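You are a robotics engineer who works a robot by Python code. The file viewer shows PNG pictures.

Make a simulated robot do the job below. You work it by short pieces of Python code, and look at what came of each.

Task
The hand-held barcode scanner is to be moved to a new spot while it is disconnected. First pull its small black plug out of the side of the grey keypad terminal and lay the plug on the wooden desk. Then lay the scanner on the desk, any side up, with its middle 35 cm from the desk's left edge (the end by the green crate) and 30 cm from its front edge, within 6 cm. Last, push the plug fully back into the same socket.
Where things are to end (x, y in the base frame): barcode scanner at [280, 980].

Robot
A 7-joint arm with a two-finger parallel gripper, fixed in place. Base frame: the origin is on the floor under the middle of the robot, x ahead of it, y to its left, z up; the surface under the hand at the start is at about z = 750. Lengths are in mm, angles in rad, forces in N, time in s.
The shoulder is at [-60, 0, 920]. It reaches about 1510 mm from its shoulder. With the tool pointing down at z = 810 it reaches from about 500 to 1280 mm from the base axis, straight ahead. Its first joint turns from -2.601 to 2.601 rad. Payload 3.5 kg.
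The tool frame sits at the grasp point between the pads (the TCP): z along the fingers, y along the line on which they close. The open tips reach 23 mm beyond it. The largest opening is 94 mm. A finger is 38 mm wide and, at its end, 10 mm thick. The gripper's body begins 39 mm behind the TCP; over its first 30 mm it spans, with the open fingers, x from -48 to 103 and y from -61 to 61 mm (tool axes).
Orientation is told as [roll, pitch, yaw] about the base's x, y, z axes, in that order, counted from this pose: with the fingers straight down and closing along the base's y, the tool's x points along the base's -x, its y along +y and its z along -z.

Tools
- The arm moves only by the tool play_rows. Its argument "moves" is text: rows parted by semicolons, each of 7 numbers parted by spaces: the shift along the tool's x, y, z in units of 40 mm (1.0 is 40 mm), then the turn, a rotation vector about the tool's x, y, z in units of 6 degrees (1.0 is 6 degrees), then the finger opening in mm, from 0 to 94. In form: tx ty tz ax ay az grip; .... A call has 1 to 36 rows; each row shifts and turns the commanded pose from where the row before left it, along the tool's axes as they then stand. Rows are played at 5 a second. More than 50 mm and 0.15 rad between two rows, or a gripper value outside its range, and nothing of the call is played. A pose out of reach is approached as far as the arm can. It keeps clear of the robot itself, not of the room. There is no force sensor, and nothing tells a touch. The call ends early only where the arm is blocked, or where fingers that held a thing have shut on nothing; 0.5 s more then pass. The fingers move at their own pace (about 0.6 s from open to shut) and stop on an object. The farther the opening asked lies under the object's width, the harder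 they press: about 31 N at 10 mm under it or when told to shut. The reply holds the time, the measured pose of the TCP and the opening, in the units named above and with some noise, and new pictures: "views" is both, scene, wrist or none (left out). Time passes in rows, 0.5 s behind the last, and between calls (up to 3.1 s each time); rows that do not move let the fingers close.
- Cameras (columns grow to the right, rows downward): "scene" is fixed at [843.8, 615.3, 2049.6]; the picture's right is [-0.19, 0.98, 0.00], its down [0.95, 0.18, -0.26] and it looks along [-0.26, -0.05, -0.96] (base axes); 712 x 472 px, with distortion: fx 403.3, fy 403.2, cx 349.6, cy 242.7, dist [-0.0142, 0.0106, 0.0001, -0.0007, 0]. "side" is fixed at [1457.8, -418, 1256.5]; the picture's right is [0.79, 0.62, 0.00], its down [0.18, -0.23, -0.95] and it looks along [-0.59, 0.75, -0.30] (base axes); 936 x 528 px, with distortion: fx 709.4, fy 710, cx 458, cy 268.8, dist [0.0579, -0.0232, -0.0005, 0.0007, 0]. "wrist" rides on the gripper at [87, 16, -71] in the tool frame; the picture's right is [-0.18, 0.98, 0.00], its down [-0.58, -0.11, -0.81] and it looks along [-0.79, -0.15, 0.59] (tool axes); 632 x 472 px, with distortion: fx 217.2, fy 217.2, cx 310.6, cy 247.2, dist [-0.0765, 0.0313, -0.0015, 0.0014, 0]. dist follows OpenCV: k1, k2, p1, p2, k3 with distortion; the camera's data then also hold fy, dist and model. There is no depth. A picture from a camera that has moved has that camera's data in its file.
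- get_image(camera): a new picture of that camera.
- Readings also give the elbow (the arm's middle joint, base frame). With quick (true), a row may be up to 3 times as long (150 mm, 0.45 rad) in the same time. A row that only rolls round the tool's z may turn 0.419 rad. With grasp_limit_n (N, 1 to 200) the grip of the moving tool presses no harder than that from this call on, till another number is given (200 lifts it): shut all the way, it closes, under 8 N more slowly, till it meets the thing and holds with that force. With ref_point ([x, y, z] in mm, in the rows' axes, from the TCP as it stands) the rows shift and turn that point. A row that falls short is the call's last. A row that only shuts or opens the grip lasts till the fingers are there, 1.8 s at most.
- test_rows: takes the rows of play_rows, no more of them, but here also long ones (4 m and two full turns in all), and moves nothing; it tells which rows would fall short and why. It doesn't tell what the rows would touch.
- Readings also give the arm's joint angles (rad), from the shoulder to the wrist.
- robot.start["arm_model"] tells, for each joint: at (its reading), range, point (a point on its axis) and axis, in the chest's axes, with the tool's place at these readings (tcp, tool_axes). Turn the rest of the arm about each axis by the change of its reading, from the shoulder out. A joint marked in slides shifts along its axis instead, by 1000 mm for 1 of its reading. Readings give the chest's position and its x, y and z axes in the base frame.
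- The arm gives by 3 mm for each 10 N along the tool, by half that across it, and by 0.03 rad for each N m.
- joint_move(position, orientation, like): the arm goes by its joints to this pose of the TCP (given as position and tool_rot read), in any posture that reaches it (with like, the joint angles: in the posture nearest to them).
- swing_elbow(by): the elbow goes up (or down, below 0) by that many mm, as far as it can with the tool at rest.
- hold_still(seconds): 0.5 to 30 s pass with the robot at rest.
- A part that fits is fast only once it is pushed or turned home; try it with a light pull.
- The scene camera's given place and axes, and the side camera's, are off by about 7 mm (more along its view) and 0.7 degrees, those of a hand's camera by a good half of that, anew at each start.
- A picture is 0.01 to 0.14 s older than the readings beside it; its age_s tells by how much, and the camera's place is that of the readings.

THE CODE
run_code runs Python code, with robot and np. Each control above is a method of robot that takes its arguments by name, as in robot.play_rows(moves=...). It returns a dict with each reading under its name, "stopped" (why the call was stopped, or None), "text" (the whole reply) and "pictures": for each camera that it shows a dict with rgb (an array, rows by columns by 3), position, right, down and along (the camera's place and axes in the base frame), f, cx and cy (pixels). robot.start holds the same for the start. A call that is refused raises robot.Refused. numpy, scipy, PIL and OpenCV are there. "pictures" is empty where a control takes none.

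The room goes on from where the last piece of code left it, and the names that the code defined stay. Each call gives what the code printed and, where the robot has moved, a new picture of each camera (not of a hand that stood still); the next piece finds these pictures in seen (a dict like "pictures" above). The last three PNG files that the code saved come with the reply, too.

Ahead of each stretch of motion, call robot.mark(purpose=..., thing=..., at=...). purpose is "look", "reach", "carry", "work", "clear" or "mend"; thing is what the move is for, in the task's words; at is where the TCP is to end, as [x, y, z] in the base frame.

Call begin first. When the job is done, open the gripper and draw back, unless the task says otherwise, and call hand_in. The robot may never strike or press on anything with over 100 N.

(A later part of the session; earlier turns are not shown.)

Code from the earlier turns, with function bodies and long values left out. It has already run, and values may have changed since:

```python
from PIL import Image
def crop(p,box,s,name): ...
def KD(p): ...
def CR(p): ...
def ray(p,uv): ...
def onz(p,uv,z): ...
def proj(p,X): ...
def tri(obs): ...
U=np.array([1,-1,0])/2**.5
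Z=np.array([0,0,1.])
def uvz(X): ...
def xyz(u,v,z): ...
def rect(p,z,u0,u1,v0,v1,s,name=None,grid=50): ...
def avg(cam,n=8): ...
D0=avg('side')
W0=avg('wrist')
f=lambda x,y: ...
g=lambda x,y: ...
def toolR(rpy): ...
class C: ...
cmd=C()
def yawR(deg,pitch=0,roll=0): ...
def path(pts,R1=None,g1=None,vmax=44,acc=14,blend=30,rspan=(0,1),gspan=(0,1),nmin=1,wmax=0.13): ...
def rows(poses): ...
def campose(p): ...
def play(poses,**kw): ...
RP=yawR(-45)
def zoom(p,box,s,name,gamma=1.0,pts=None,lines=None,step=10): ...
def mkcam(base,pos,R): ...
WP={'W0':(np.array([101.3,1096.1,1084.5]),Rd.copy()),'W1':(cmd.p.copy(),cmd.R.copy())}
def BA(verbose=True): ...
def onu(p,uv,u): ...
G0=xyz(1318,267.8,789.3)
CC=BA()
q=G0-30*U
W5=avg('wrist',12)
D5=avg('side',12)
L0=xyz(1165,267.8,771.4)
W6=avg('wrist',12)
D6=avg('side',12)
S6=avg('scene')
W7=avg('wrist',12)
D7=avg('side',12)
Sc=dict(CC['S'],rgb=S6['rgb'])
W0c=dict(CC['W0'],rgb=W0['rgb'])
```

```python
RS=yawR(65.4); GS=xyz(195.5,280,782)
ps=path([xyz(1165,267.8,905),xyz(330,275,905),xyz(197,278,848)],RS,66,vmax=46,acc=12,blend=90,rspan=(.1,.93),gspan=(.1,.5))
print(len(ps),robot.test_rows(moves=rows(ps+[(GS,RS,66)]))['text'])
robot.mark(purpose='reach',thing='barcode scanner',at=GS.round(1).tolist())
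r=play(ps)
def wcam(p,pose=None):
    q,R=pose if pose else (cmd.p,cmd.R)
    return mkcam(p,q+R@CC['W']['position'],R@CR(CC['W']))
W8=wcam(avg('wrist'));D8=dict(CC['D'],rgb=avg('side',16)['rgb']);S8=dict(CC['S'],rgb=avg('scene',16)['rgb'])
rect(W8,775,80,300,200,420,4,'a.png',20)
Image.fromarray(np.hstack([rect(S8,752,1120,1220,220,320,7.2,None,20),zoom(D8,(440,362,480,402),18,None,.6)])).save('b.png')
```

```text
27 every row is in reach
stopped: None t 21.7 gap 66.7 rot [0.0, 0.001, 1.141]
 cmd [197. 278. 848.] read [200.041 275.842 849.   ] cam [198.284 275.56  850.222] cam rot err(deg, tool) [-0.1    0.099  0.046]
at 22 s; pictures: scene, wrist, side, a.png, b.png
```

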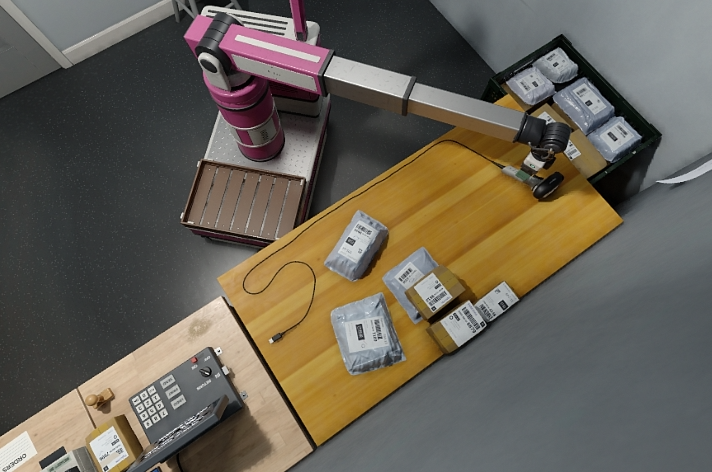

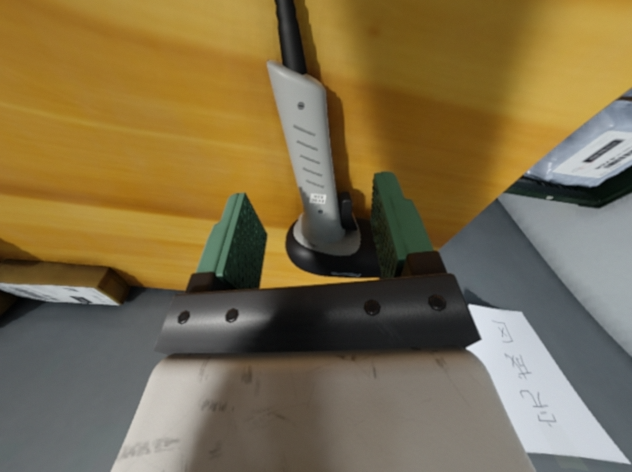

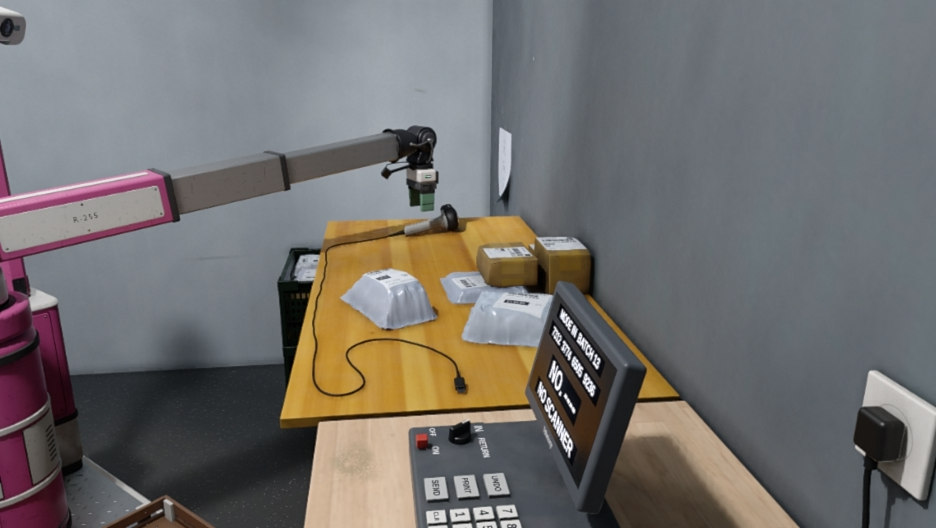

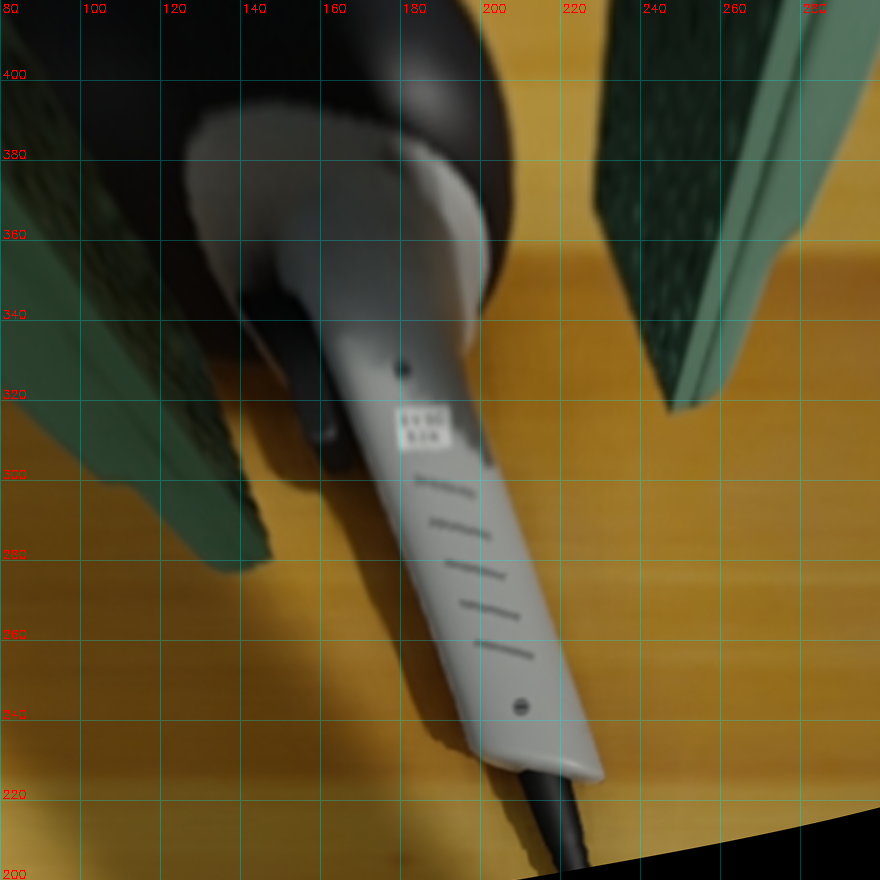

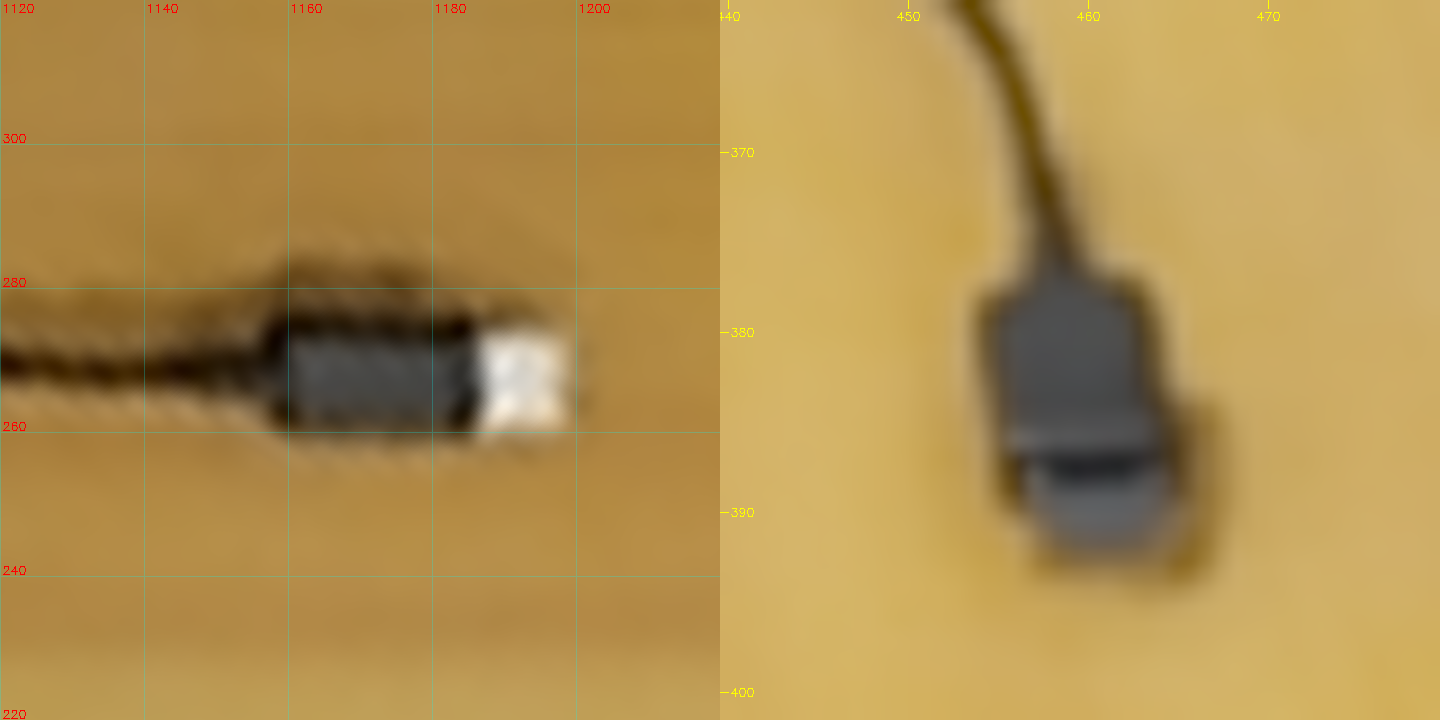

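```python
GS=xyz(196,278,781)
robot.mark(purpose='reach',thing='barcode scanner',at=GS.round(1).tolist())
ps=path([GS],RS,62,vmax=22,acc=8); ps+=[(GS,RS,0)]
r=play(ps)
W9=wcam(avg('wrist'));D9=avg('side')
zoom(W9,(200,60,440,300),4,'a.png',.7,step=20);zoom(D9,(370,170,480,255),9,'b.png',.8);
```

```text
stopped: None t 24.3 gap 33.0 rot [-0.007, 0.001, 1.149]
 cmd [196. 278. 781.] read [200.889 275.842 782.   ] cam [198.834 276.584 783.839] cam rot err(deg, tool) [ 0.532  0.138 -0.412]
at 26 s; pictures: scene, wrist, side, a.png, b.png
```

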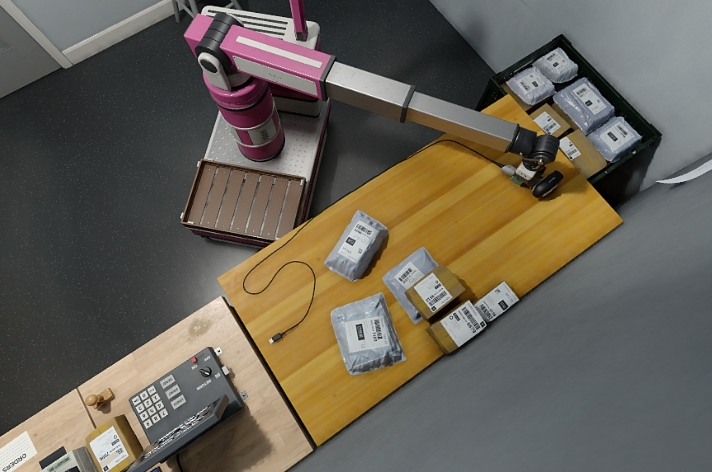

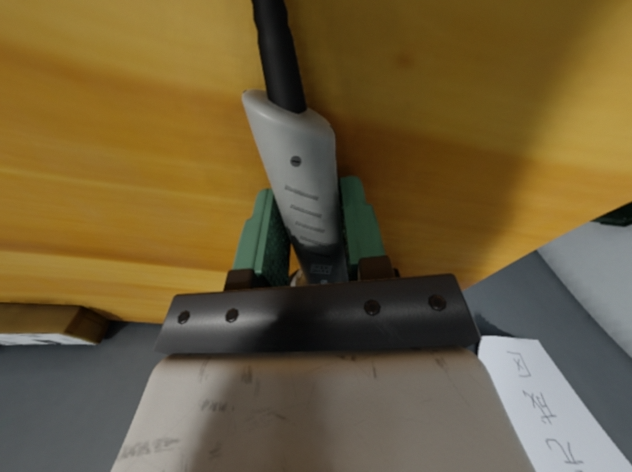

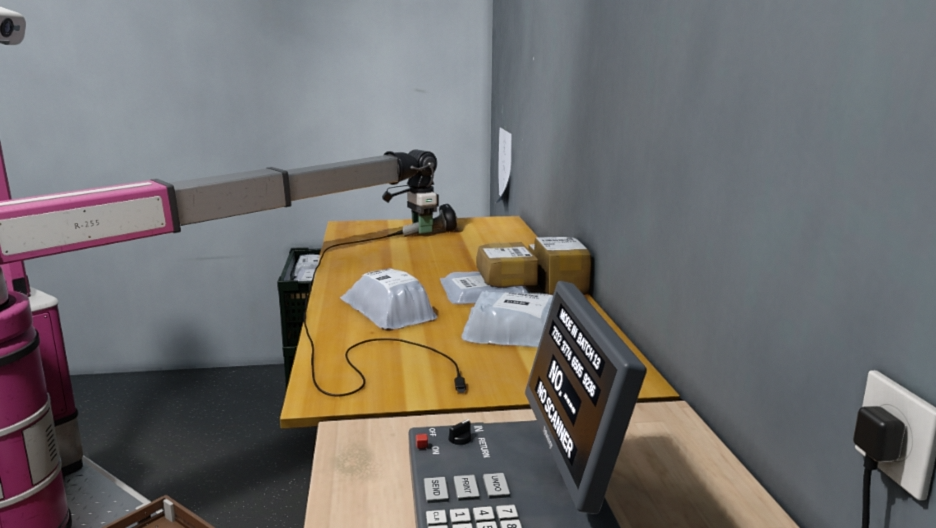

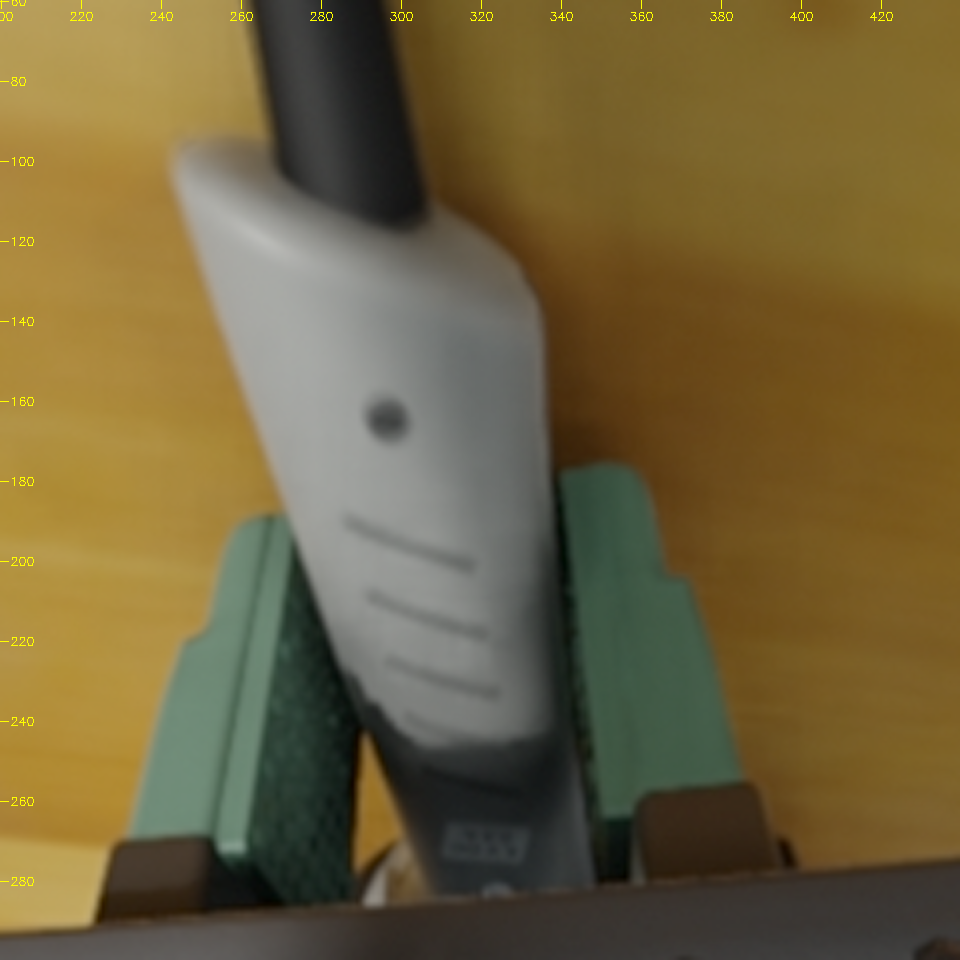

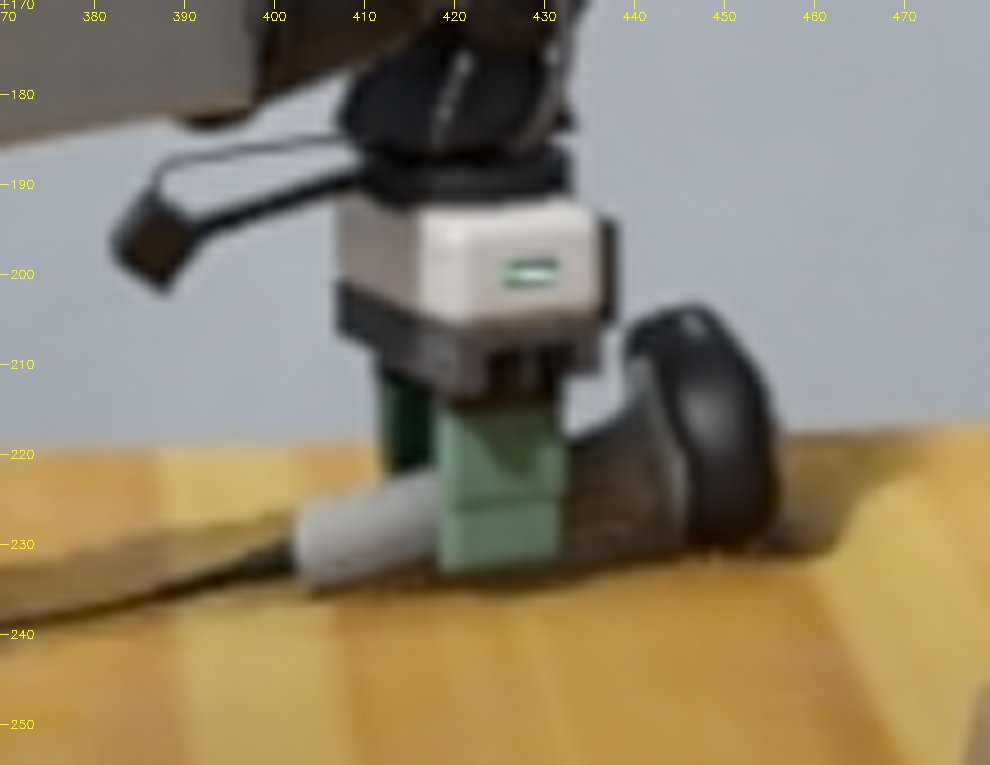

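```python
S9=dict(CC['S'],rgb=avg('scene')['rgb']);D9=dict(CC['D'],rgb=avg('side')['rgb'])
Image.fromarray(np.vstack([rect(S8,749,100,1300,-80,320,1.25,None,100),rect(S9,749,100,1300,-80,320,1.25,None,100)])).save('a.png')
Image.fromarray(np.hstack([zoom(D8,(270,210,420,410),5,None,.8,step=20),zoom(D9,(270,210,420,410),5,None,.8,step=20)])).save('b.png')
```

```text
at 26 s; pictures: a.png, b.png
```

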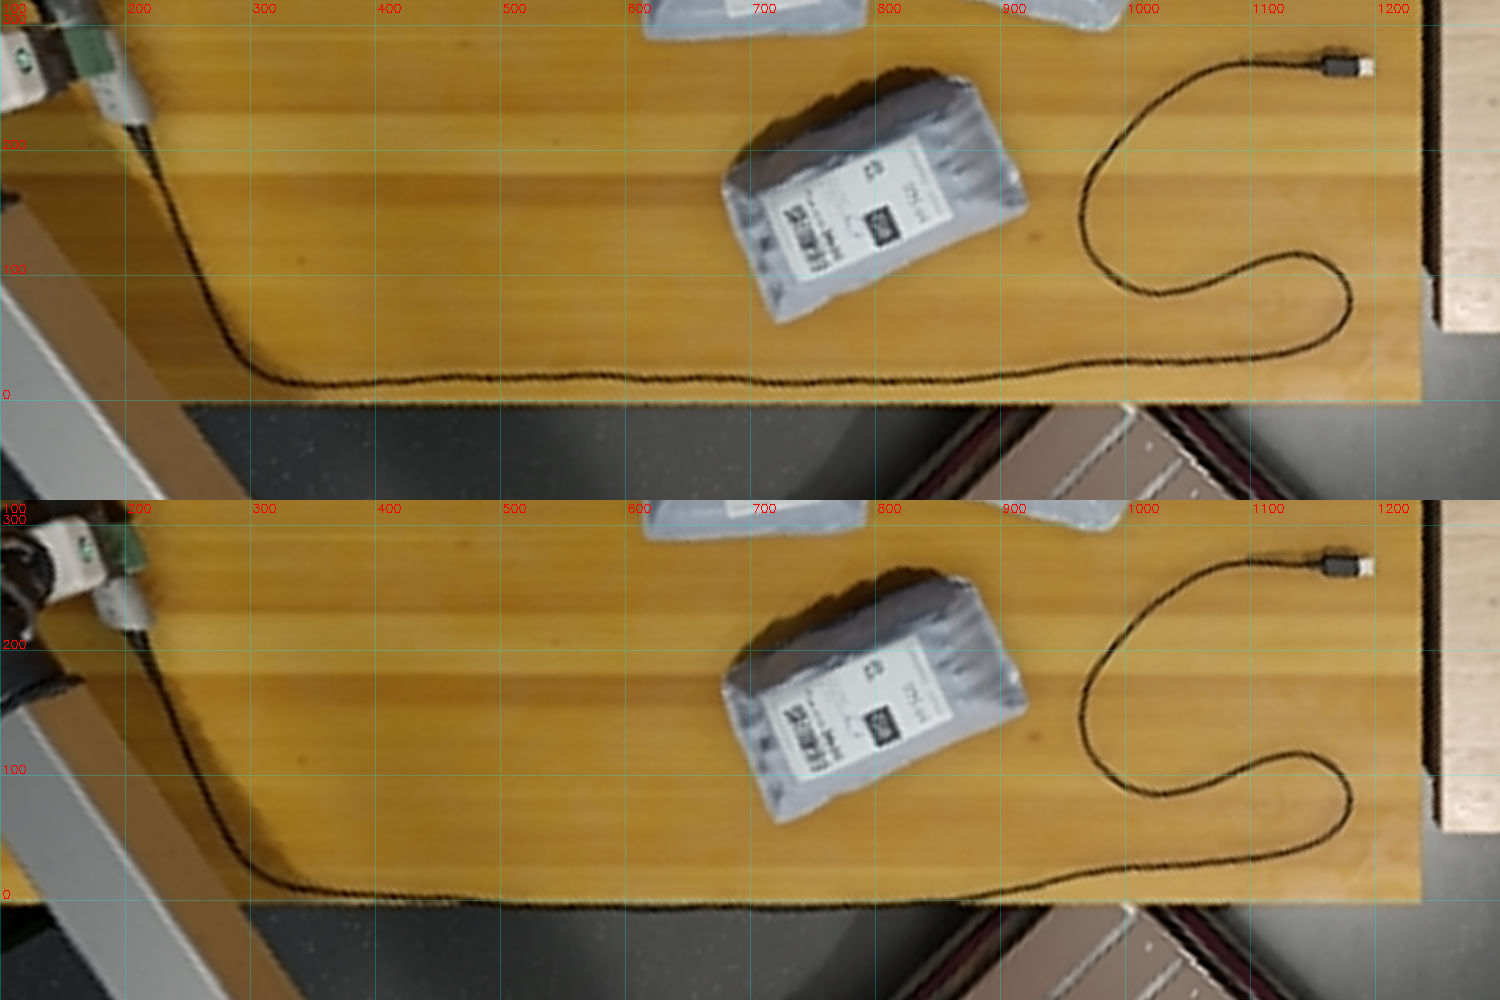

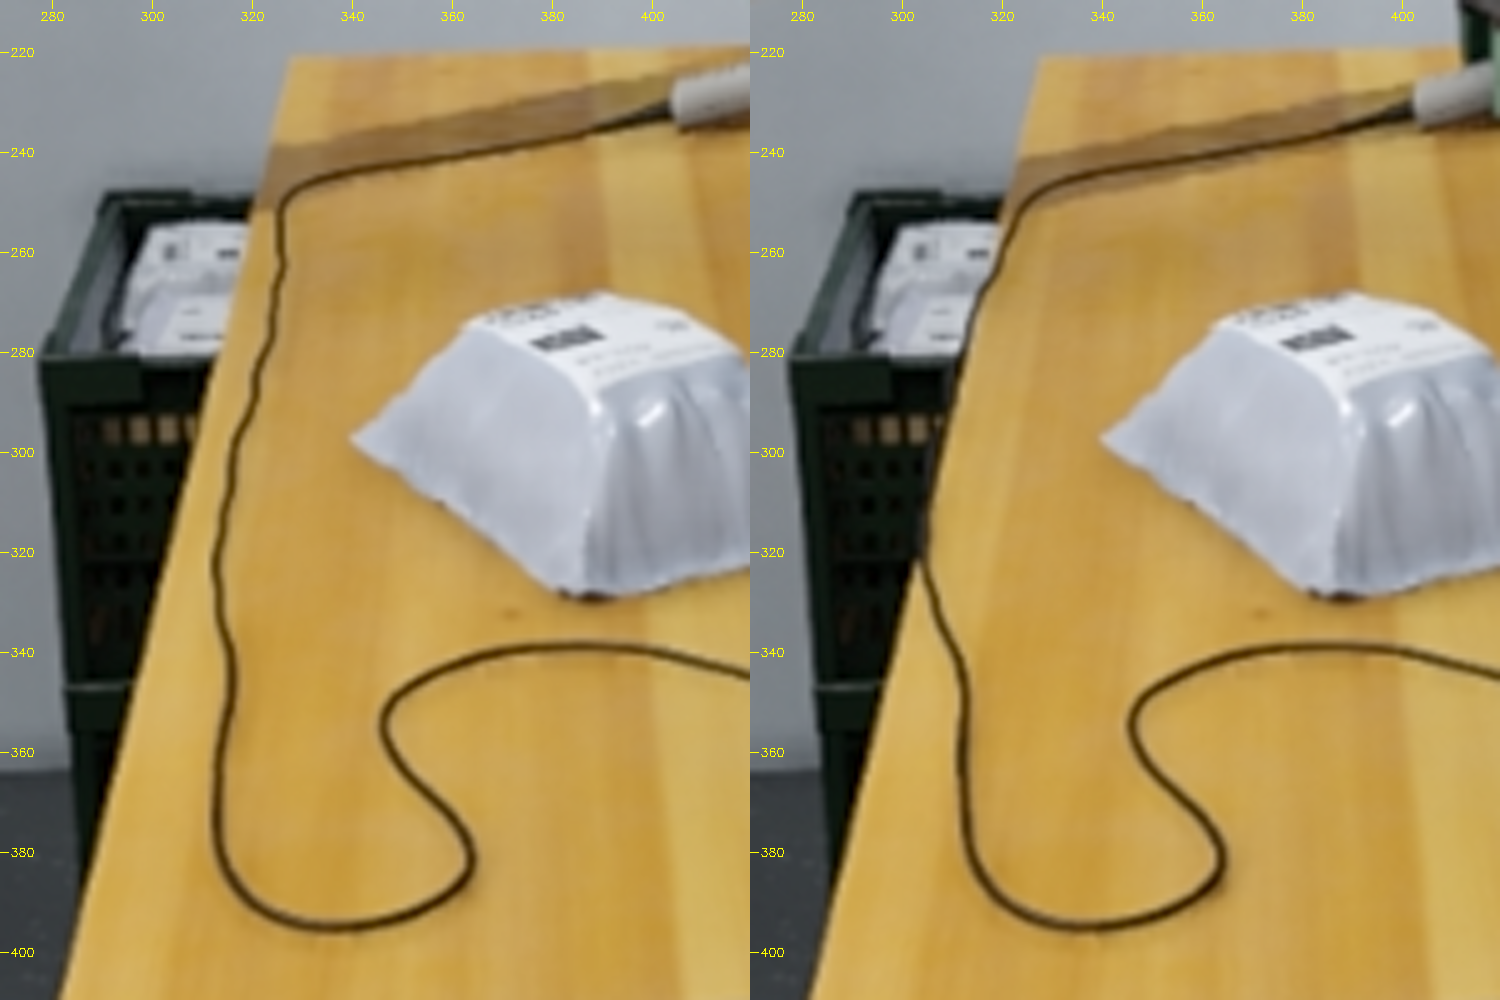

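```python
def R2(d): a=np.radians(d); return np.array([[np.cos(a),-np.sin(a)],[np.sin(a),np.cos(a)]])
TH=-92; E0=np.array([230.,175]); off=np.array([196.,278])-E0
T1=np.array([352.,302])+R2(TH)@np.array([27.,-30]); E1=T1-R2(TH)@off
n=17; st=np.minimum(np.minimum(np.arange(n)+.15,n-np.arange(n)-.9)/3.5,1); fr=np.cumsum(st)/st.sum()
zs=[8,19,28,33,35,35,35,35,35,35,35,35,33,28,20,11,4]
ps=[]
for s,dz in zip(fr,zs):
    E=E0+(E1-E0)*(1-(1-s)**1.6); T=E+R2(TH*s)@off
    ps.append((xyz(T[0],T[1],781+dz),yawR(65.4+TH*s),0))
ps.append((xyz(T1[0],T1[1],781.3),yawR(65.4+TH),0))
print(np.array([uvz(p[0]) for p in ps]).round(0).tolist(), robot.test_rows(moves=rows(ps))['text'])
robot.mark(purpose='carry',thing='barcode scanner',at=ps[-1][0].round(1).tolist())
r=play(ps)
S10=dict(CC['S'],rgb=avg('scene')['rgb']);D10=dict(CC['D'],rgb=avg('side')['rgb']);W10=wcam(avg('wrist'))
rect(S10,749,100,1300,-80,450,1.25,'a.png',100)
zoom(W10,(200,60,440,300),4,'b.png',.7,step=20);zoom(D10,(370,180,480,265),9,'c.png',.8);
```

```text
[[196.0, 279.0, 789.0], [200.0, 283.0, 800.0], [207.0, 290.0, 809.0], [218.0, 299.0, 814.0], [231.0, 307.0, 816.0], [243.0, 313.0, 816.0], [255.0, 317.0, 816.0], [266.0, 318.0, 816.0], [277.0, 318.0, 816.0], [288.0, 315.0, 816.0], [297.0, 311.0, 816.0], [305.0, 304.0, 816.0], [312.0, 296.0, 814.0], [317.0, 287.0, 809.0], [320.0, 280.0, 801.0], [321.0, 276.0, 792.0], [321.0, 276.0, 785.0], [321.0, 276.0, 781.0]] every row is in reach
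stopped: None t 29.6 gap 33.3 rot [-0.003, -0.007, -0.467]
 cmd [321.076 276.063 781.3  ] read [323.572 273.085 786.6  ] cam [321.925 275.369 787.195] cam rot err(deg, tool) [-0.065 -0.402  0.168]
at 33 s; pictures: scene, wrist, side, a.png, b.png, c.png
```

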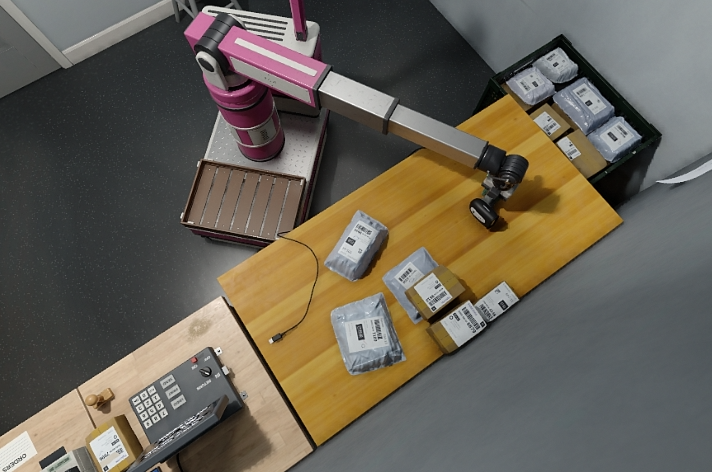

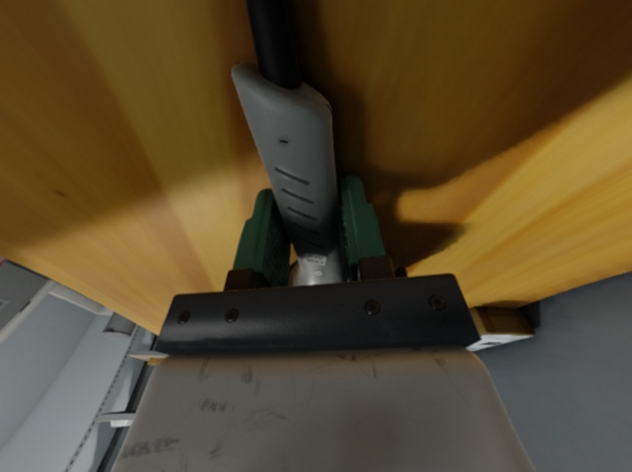

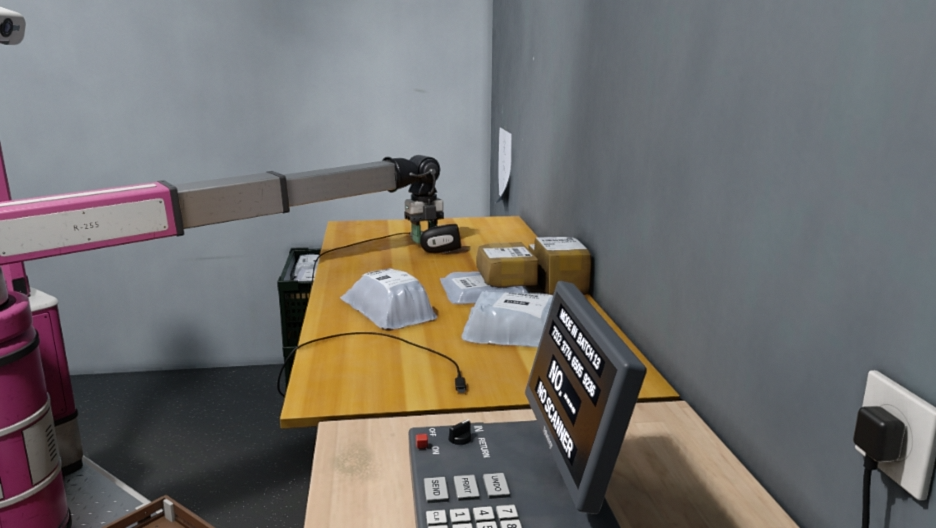

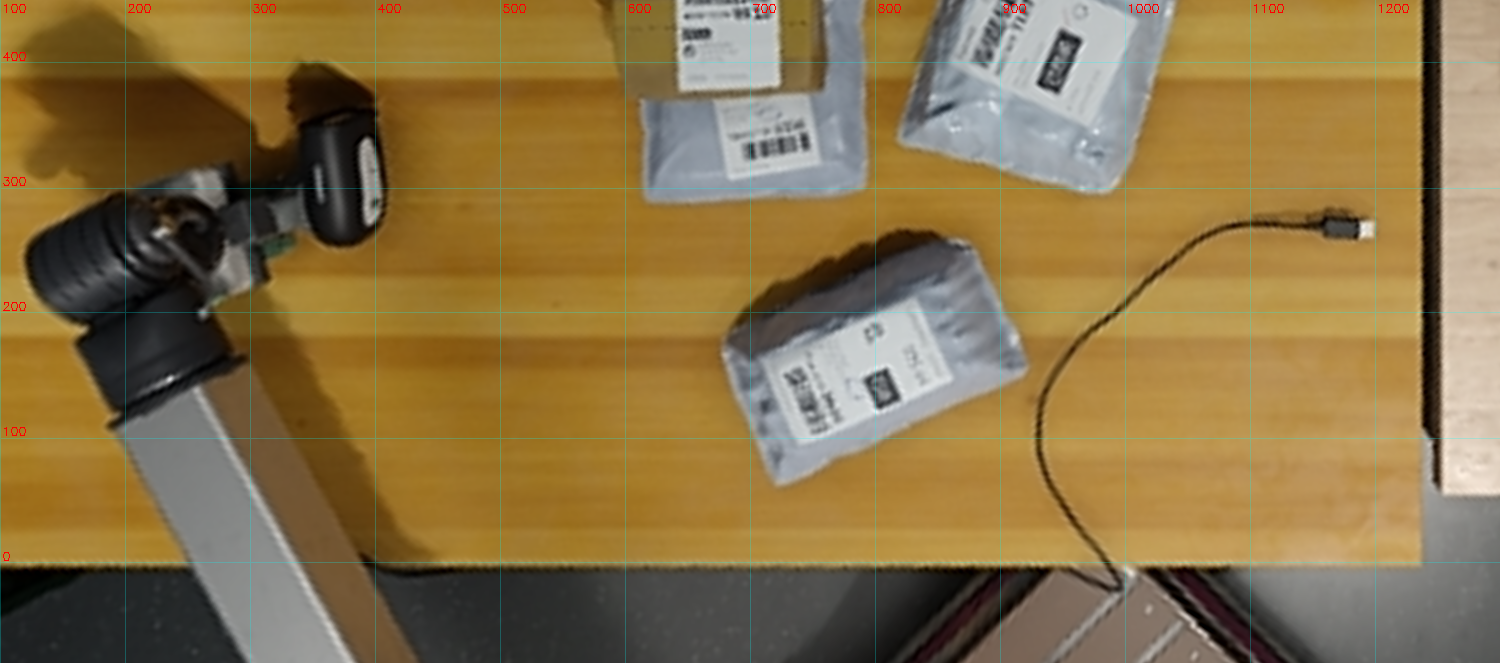

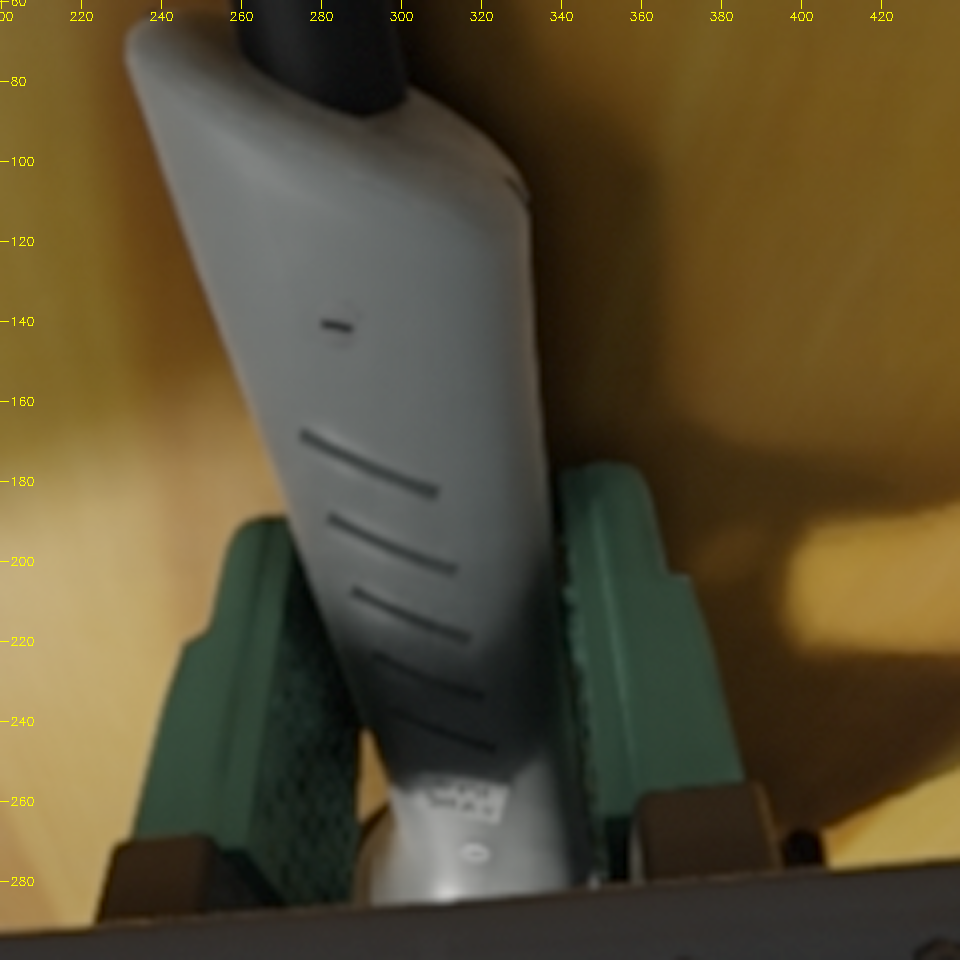

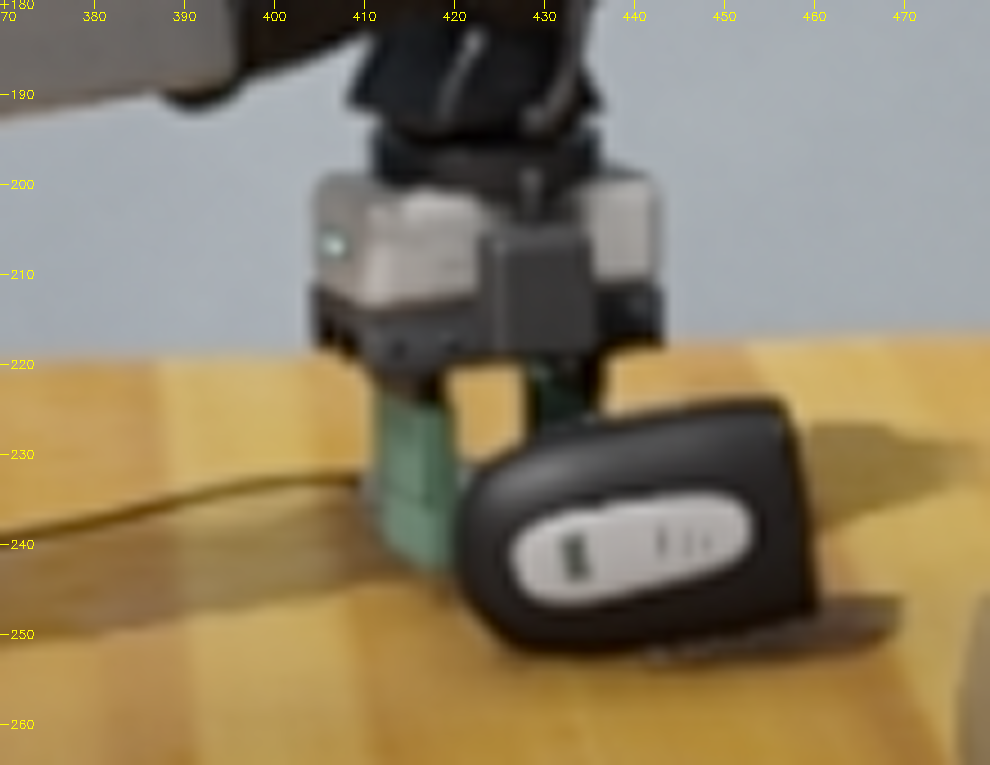

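```python
here=cmd.p.copy(); prev=seen
robot.mark(purpose='clear',thing='barcode scanner',at=(here+2*Z).round(1).tolist())
r=robot.play_rows(moves=rows([(here+2*Z,cmd.R,48),(here+2*Z,cmd.R,60)])); cmd.p=here+2*Z; cmd.g=60; print(r['t'],r['stopped'],r['finger_gap'])
h=uvz(here)
ps=path([xyz(h[0],h[1],905),xyz(1090,268,905),xyz(1162,268.5,812)],RP,38,vmax=48,acc=15,blend=48,rspan=(.15,.8),gspan=(.3,.8))
robot.mark(purpose='reach',thing='small black plug',at=L0.round(1).tolist())
r=play(ps)
S11=dict(CC['S'],rgb=avg('scene')['rgb']);D11=dict(CC['D'],rgb=avg('side',12)['rgb']);W11=wcam(avg('wrist',12))
rect(S11,749,100,1300,-80,450,1.25,'a.png',100)
rect(W11,753,1110,1220,225,315,9,'b.png',10)
Image.fromarray(np.hstack([zoom(W11,(280,140,360,240),8,None,.55),zoom(D11,(440,362,480,402),20,None,.6)])).save('c.png')
```

```text
34.0 None 59.8
stopped: None t 39.9 gap 37.9 rot [-0.002, 0.003, -0.79]
 cmd [1162.   268.5  812. ] read [1164.11   265.094  813.   ] cam [1162.613  266.049  815.321] cam rot err(deg, tool) [-0.002  0.316  0.245]
at 40 s; pictures: scene, wrist, side, a.png, b.png, c.png
```

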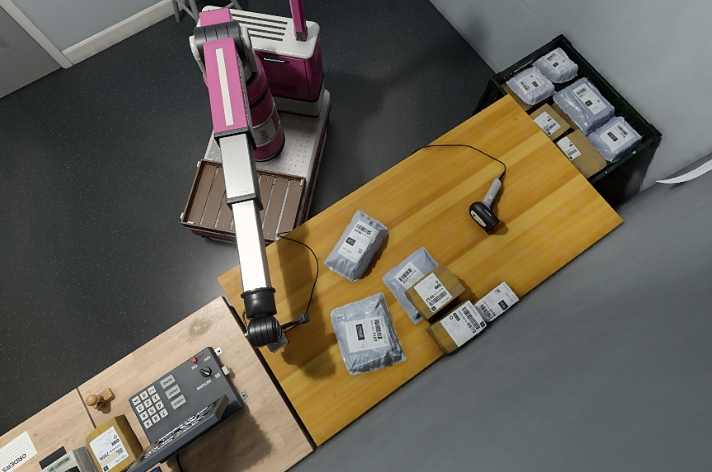

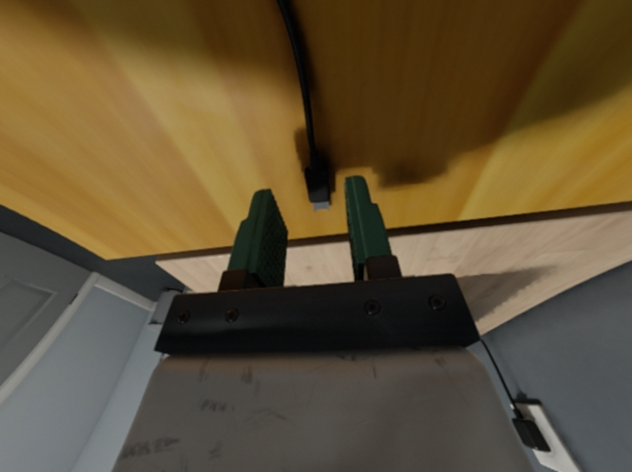

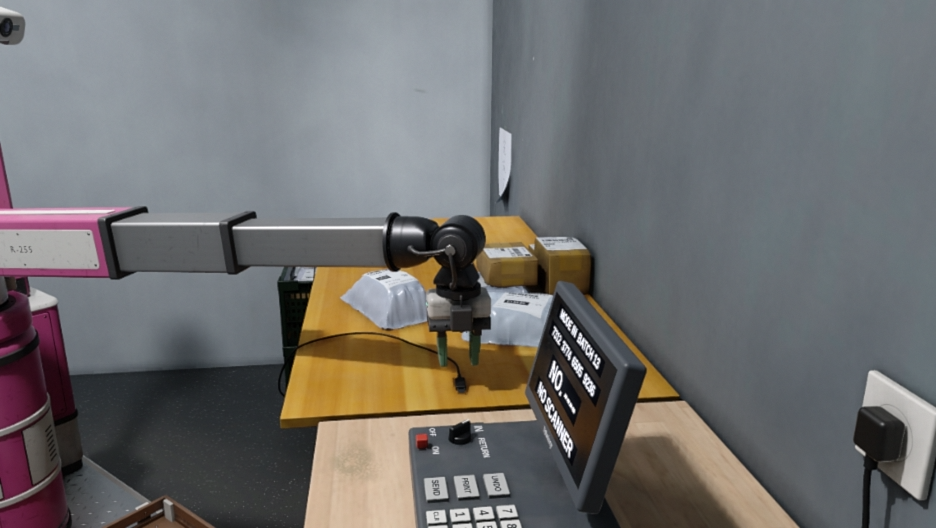

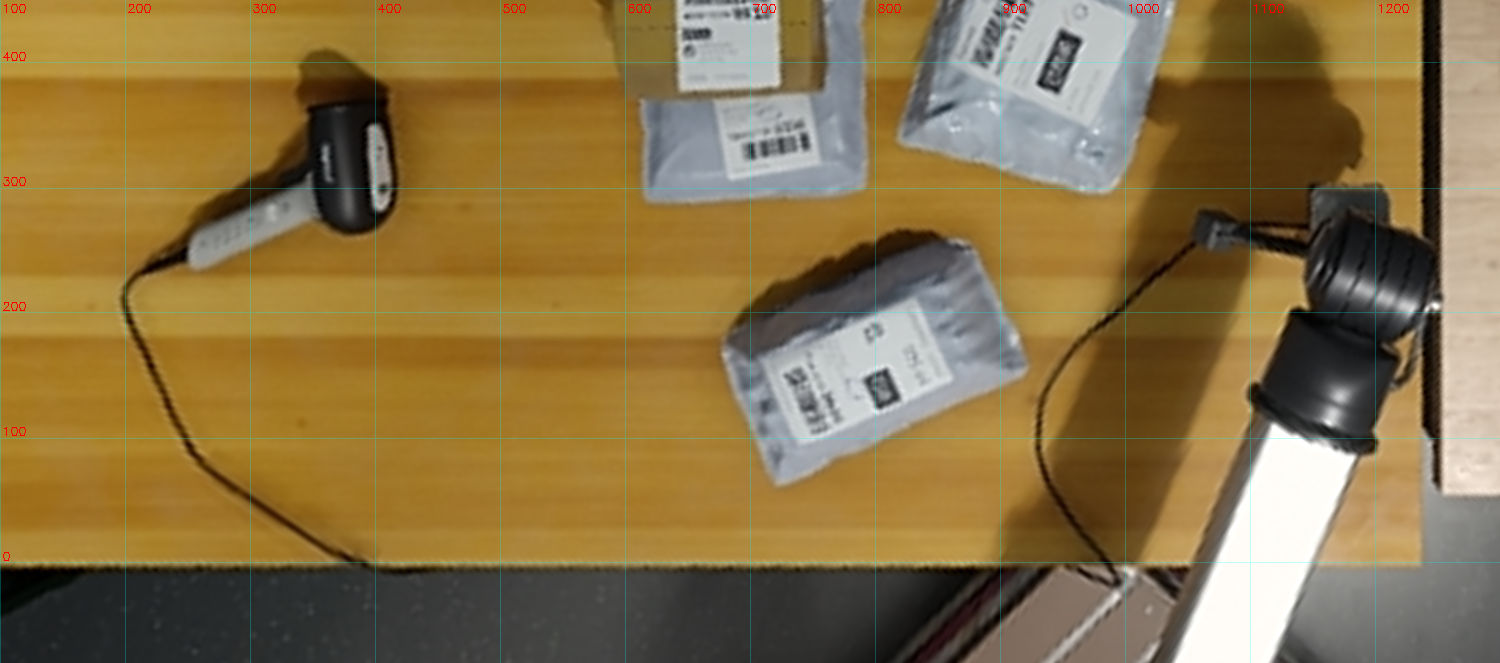

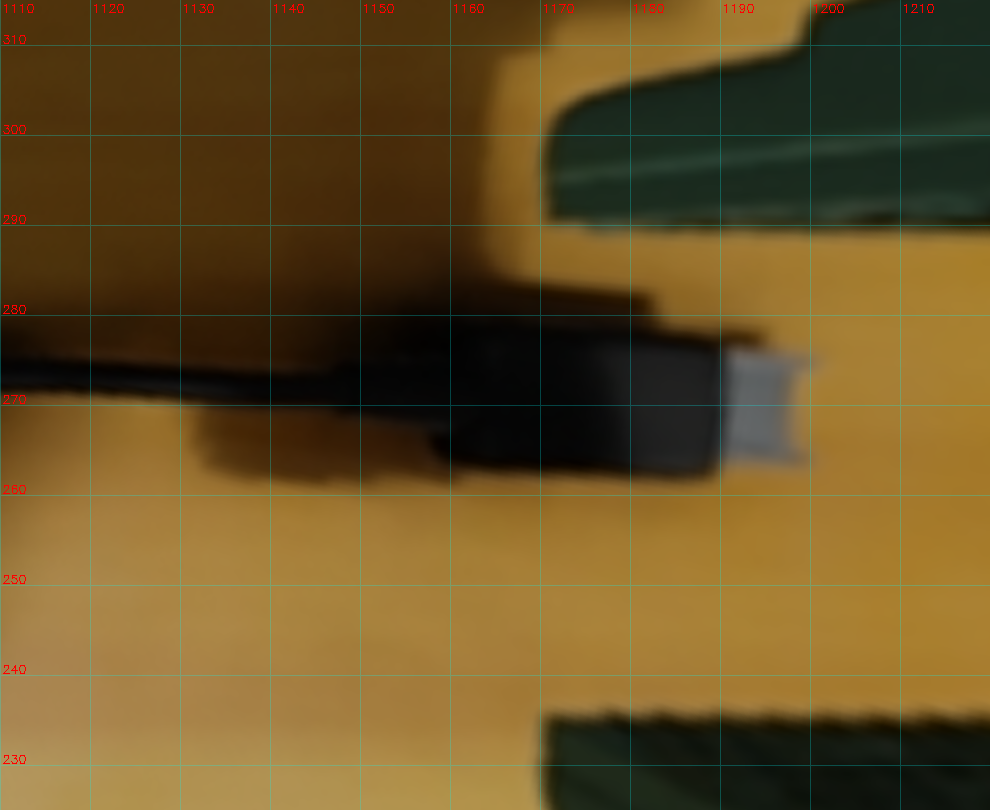

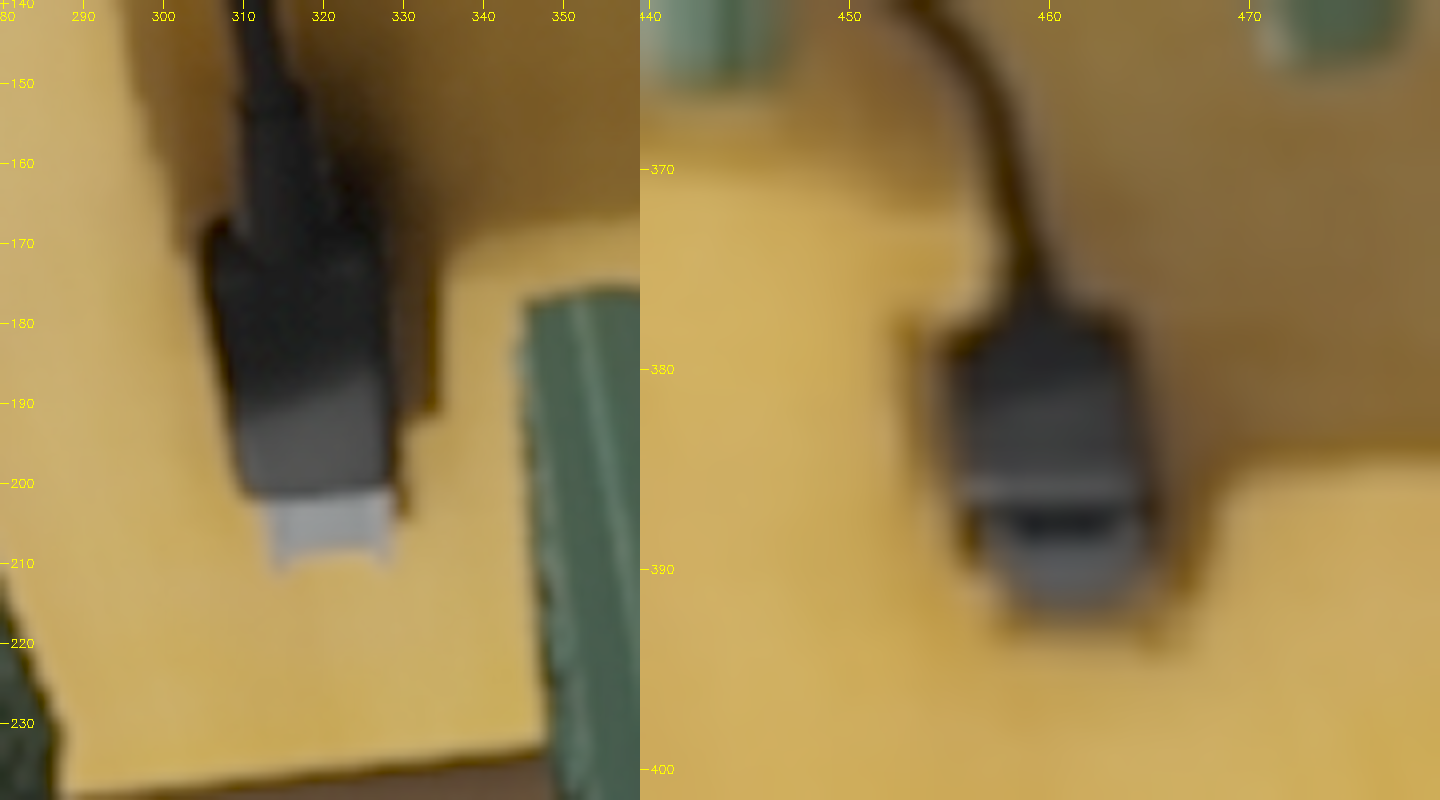

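```python
L1=xyz(1165.3,270,771.4)
robot.mark(purpose='reach',thing='small black plug',at=L1.round(1).tolist())
ps=path([L1],RP,28,vmax=14,acc=6,gspan=(0,.3)); ps=[(p,R,28) for p,R,g in ps]
r=play(ps+[(L1,RP,28),(L1,RP,0)])
W12=avg('wrist',12);D12=avg('side',12)
Image.fromarray(np.hstack([zoom(w,(280,160,350,290),8,None,.5) for w in (W6,W12)])).save('a.png')
Image.fromarray(np.hstack([zoom(w,(440,355,480,402),18,None,.6) for w in (D6,D12)])).save('b.png')
```

```text
stopped: None t 41.7 gap 15.9 rot [-0.003, 0.003, -0.787]
 cmd [1165.3  270.   771.4] read [1168.211  268.63   773.9  ] cam [1167.431  268.301  774.679] cam rot err(deg, tool) [-0.009  0.078  0.259]
at 42 s; pictures: scene, wrist, side, a.png, b.png
```

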